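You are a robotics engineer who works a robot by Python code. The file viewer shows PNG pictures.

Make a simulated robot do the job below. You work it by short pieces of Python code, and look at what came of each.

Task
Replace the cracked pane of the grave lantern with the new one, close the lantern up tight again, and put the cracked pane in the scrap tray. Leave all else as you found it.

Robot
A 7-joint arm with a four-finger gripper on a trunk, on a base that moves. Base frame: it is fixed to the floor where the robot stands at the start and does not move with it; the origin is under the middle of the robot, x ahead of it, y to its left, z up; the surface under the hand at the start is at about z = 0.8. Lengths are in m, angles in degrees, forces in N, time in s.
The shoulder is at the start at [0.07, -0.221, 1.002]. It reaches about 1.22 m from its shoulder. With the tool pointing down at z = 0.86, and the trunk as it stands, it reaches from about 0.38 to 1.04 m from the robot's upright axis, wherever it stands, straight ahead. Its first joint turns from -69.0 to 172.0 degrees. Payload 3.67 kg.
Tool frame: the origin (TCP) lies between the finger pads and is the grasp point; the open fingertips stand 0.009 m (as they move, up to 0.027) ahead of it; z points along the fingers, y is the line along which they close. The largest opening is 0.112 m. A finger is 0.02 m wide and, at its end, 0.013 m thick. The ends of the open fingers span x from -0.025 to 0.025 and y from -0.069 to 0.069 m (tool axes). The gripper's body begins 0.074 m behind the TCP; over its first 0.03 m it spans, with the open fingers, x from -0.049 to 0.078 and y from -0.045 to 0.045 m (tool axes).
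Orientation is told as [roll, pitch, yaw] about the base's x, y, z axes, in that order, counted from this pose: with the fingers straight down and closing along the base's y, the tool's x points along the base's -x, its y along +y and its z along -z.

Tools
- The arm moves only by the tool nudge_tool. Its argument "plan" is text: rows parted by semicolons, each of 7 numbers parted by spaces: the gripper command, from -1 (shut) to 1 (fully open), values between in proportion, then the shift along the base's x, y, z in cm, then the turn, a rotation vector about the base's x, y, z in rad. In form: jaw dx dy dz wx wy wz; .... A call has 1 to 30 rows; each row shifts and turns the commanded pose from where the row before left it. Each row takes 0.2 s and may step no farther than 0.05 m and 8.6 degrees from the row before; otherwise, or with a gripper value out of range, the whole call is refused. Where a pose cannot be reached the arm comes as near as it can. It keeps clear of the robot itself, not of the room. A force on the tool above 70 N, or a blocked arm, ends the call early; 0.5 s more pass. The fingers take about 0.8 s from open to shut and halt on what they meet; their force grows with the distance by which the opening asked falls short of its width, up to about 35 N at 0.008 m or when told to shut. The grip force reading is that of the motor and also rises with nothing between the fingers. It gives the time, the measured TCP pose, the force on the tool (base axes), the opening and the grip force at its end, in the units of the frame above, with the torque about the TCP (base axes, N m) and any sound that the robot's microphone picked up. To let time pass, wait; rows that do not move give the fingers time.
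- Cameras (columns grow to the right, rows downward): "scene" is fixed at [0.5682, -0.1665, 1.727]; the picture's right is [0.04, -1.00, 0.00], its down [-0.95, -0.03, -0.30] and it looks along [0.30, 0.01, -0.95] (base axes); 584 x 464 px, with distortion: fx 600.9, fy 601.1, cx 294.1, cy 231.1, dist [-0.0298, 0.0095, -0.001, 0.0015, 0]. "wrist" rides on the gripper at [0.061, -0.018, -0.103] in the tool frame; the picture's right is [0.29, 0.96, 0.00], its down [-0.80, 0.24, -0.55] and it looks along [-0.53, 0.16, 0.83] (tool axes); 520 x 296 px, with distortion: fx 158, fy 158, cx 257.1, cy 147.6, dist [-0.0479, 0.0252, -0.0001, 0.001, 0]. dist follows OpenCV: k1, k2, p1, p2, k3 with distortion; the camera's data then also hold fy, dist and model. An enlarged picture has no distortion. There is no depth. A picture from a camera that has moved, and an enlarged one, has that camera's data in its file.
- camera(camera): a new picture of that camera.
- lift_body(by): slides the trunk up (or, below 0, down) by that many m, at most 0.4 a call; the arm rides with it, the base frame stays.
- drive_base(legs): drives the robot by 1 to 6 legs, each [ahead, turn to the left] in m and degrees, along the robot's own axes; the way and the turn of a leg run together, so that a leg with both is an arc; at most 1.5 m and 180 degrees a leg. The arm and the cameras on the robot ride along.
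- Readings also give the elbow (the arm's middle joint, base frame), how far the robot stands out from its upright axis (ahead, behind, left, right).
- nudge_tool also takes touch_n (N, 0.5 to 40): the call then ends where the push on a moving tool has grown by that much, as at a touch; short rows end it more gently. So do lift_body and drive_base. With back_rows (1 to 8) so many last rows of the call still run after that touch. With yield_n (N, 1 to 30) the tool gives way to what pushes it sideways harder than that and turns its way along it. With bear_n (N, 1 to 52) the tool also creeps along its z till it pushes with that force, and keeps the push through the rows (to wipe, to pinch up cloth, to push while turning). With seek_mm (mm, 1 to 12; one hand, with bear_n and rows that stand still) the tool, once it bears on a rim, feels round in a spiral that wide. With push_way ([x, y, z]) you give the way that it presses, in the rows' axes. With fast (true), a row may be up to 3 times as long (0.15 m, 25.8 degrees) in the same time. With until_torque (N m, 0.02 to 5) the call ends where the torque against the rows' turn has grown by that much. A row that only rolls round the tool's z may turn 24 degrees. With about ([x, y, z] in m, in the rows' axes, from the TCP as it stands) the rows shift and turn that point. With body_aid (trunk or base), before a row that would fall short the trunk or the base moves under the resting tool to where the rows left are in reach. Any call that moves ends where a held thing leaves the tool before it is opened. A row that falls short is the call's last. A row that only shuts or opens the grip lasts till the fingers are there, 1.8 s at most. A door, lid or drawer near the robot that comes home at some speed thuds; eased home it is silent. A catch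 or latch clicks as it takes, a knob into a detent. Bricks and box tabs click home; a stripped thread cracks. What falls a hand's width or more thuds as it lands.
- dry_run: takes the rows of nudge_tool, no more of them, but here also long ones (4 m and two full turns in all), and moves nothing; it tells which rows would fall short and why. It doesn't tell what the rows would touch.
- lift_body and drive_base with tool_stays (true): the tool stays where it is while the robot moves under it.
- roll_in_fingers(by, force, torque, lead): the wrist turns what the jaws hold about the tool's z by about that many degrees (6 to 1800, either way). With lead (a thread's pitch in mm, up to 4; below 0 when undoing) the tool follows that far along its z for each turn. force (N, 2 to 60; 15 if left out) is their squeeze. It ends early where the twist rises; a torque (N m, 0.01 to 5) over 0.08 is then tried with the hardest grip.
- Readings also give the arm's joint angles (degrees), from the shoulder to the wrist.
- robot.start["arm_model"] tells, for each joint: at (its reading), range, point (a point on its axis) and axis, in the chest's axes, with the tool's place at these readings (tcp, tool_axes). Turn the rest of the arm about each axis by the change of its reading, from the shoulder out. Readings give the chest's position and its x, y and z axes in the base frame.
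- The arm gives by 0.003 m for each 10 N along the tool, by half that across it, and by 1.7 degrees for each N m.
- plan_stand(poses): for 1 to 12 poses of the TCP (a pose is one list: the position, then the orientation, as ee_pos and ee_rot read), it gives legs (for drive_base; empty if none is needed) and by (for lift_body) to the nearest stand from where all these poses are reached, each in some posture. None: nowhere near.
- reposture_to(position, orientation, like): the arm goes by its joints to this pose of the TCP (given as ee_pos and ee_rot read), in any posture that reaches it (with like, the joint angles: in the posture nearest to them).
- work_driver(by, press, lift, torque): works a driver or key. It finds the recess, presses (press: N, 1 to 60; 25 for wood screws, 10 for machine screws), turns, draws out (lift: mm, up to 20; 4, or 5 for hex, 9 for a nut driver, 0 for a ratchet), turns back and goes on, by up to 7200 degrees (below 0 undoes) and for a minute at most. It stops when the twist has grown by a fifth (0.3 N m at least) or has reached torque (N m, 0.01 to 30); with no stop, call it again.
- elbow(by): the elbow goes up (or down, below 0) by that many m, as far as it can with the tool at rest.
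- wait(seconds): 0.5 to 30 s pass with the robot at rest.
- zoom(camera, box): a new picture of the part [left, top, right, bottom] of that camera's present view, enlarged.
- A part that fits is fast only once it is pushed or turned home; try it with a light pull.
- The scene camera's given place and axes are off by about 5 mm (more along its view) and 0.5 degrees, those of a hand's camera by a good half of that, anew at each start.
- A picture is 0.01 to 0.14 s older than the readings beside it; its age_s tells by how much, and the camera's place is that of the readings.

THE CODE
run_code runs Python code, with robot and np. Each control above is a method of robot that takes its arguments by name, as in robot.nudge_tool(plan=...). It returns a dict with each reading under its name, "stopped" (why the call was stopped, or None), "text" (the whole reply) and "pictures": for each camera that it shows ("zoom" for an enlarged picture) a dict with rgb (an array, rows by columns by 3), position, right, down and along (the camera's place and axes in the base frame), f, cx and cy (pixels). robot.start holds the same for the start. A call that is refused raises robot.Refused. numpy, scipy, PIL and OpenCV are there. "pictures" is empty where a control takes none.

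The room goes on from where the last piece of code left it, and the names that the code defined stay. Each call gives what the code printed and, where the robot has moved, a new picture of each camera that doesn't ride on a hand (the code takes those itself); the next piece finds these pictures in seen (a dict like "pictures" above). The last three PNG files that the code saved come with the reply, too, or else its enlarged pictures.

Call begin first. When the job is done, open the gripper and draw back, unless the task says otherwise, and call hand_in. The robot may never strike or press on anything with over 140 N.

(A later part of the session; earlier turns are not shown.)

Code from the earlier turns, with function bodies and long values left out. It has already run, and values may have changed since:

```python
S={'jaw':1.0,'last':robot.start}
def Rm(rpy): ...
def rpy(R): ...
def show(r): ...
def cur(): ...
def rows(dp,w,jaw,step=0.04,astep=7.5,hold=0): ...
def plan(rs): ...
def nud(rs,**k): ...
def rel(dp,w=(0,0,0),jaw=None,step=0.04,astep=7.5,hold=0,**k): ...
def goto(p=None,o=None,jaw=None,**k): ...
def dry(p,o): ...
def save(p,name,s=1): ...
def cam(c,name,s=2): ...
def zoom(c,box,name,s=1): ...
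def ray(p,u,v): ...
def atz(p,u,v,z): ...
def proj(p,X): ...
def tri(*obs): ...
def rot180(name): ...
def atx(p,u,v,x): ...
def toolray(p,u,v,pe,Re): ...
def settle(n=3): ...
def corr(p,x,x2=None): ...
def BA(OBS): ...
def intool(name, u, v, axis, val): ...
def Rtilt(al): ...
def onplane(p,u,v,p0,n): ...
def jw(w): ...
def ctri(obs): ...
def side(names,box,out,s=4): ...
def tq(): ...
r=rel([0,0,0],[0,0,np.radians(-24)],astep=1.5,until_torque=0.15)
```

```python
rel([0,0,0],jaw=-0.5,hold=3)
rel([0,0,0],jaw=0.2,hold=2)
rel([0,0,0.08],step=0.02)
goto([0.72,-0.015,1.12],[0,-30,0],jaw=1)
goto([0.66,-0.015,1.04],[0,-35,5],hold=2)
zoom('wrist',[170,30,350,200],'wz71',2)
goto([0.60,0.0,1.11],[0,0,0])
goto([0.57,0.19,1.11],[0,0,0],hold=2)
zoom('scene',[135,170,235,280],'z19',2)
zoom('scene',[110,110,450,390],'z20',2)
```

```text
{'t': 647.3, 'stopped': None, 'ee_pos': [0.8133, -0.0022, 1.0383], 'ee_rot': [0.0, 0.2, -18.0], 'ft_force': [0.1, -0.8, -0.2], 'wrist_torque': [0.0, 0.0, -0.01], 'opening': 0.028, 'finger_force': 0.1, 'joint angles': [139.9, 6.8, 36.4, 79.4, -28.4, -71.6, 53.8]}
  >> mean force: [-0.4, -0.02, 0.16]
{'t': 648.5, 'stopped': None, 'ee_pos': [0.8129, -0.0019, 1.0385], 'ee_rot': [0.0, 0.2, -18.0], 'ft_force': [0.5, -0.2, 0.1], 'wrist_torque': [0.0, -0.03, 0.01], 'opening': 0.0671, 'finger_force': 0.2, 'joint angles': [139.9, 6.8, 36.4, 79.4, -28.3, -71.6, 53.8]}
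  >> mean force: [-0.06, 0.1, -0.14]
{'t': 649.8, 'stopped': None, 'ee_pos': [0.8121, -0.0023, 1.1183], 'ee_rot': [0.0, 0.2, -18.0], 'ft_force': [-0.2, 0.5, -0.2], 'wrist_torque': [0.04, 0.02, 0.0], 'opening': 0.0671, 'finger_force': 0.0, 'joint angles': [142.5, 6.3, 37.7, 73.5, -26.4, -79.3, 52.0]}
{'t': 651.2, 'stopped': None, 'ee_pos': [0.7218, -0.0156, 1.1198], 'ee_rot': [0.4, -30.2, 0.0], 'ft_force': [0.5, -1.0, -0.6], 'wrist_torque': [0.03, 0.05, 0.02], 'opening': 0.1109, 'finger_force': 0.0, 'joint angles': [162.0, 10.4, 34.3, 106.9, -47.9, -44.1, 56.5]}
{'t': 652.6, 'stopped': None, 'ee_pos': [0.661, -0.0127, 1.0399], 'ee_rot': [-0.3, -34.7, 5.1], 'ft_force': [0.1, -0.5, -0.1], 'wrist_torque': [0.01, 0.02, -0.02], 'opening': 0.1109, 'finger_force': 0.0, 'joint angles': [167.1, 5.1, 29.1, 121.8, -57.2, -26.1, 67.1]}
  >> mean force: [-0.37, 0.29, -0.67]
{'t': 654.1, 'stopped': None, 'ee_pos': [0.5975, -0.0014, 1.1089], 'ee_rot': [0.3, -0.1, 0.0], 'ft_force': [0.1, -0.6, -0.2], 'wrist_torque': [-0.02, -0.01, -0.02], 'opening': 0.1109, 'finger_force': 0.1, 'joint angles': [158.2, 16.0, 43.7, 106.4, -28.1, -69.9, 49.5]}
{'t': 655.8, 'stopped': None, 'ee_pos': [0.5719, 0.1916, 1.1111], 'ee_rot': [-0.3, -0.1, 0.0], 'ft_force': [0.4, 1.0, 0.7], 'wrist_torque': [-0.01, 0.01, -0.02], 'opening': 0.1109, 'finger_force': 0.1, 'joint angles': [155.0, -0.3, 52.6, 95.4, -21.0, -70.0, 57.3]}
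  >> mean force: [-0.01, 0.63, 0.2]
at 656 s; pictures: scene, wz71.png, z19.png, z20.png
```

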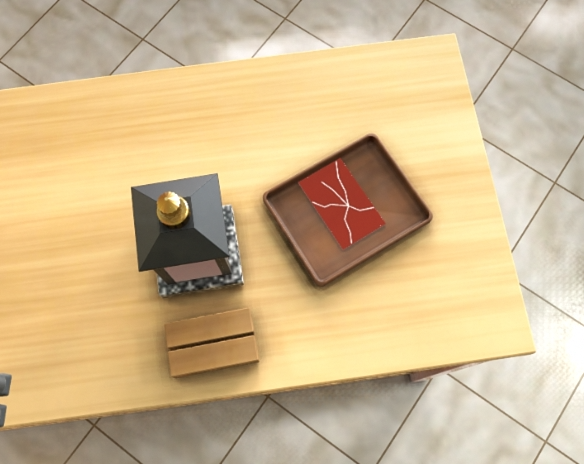

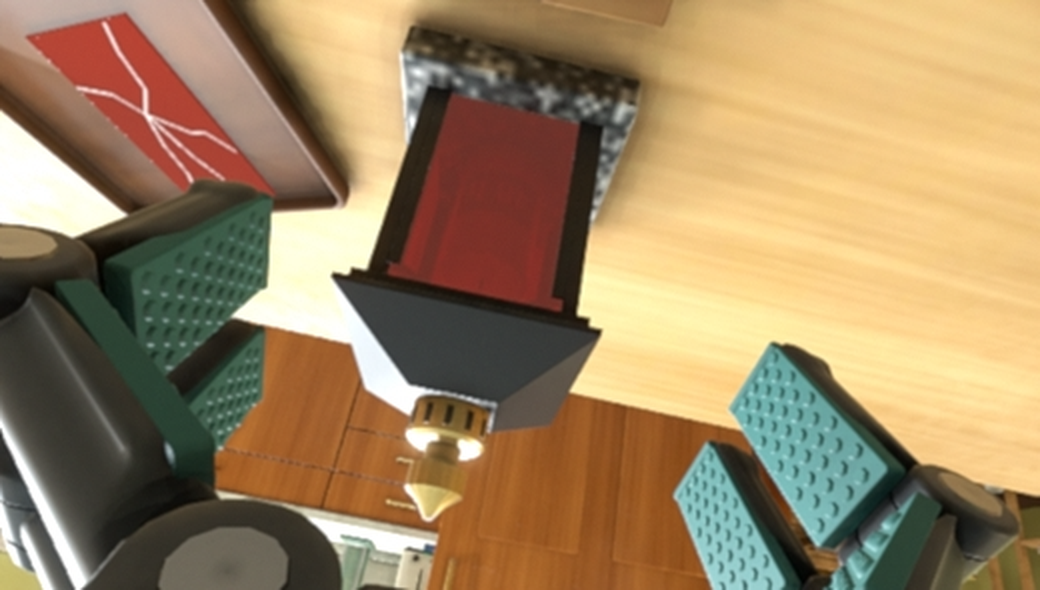

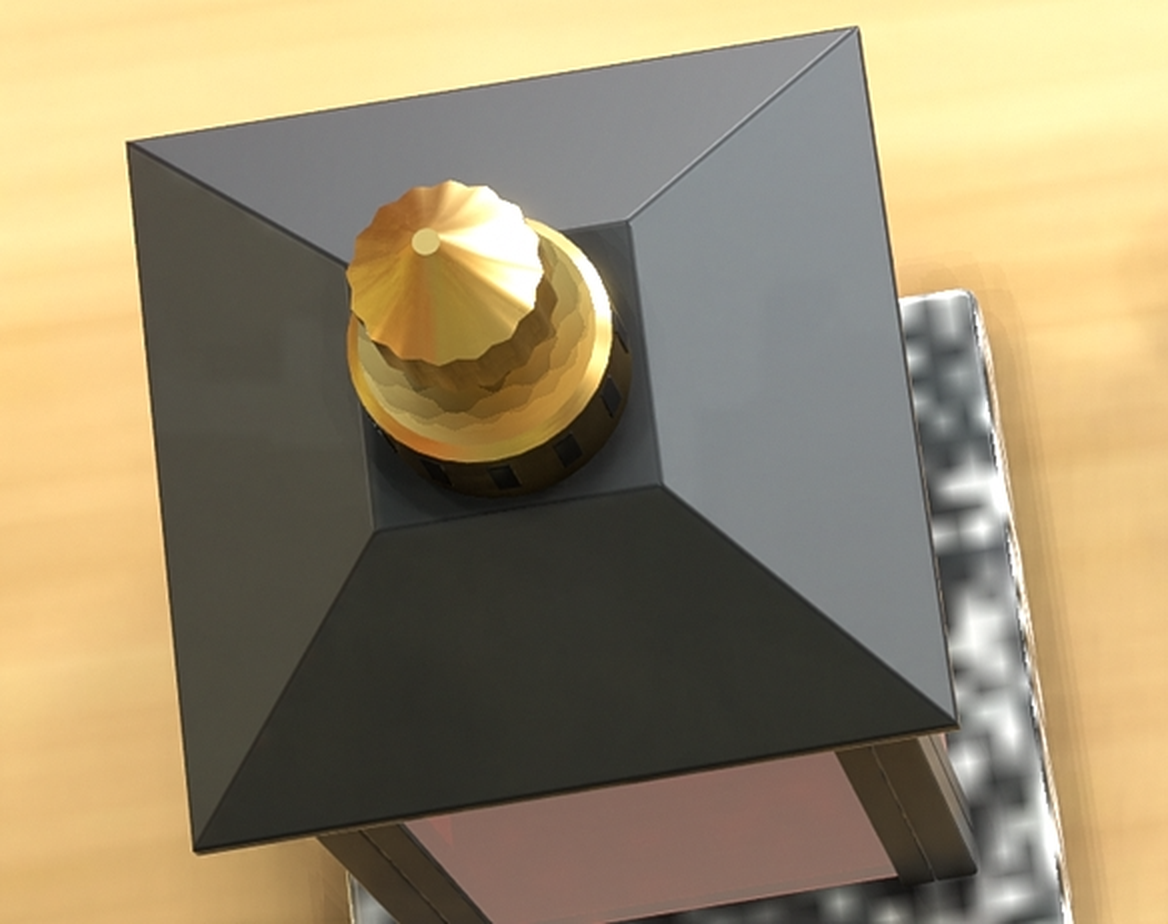

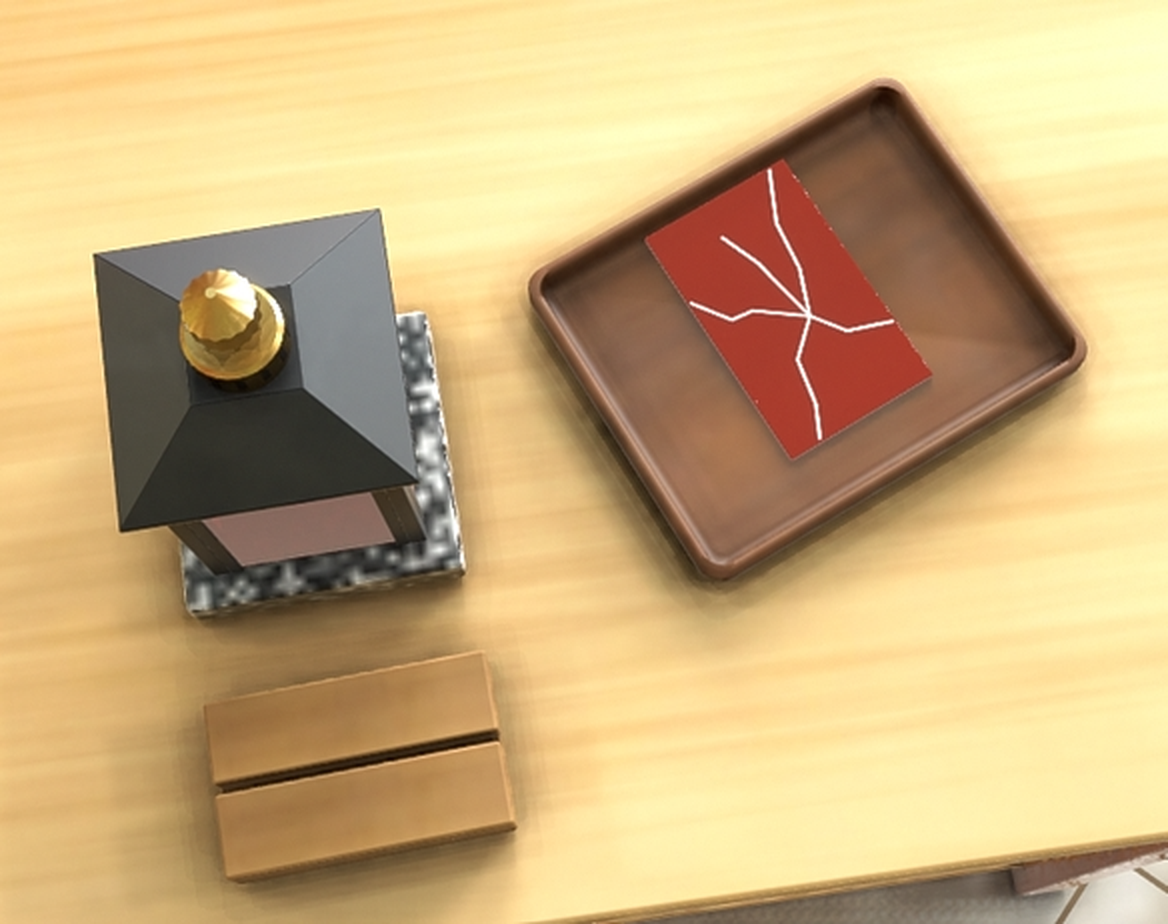

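Request:
hand_in()

```text
Handed in.
```

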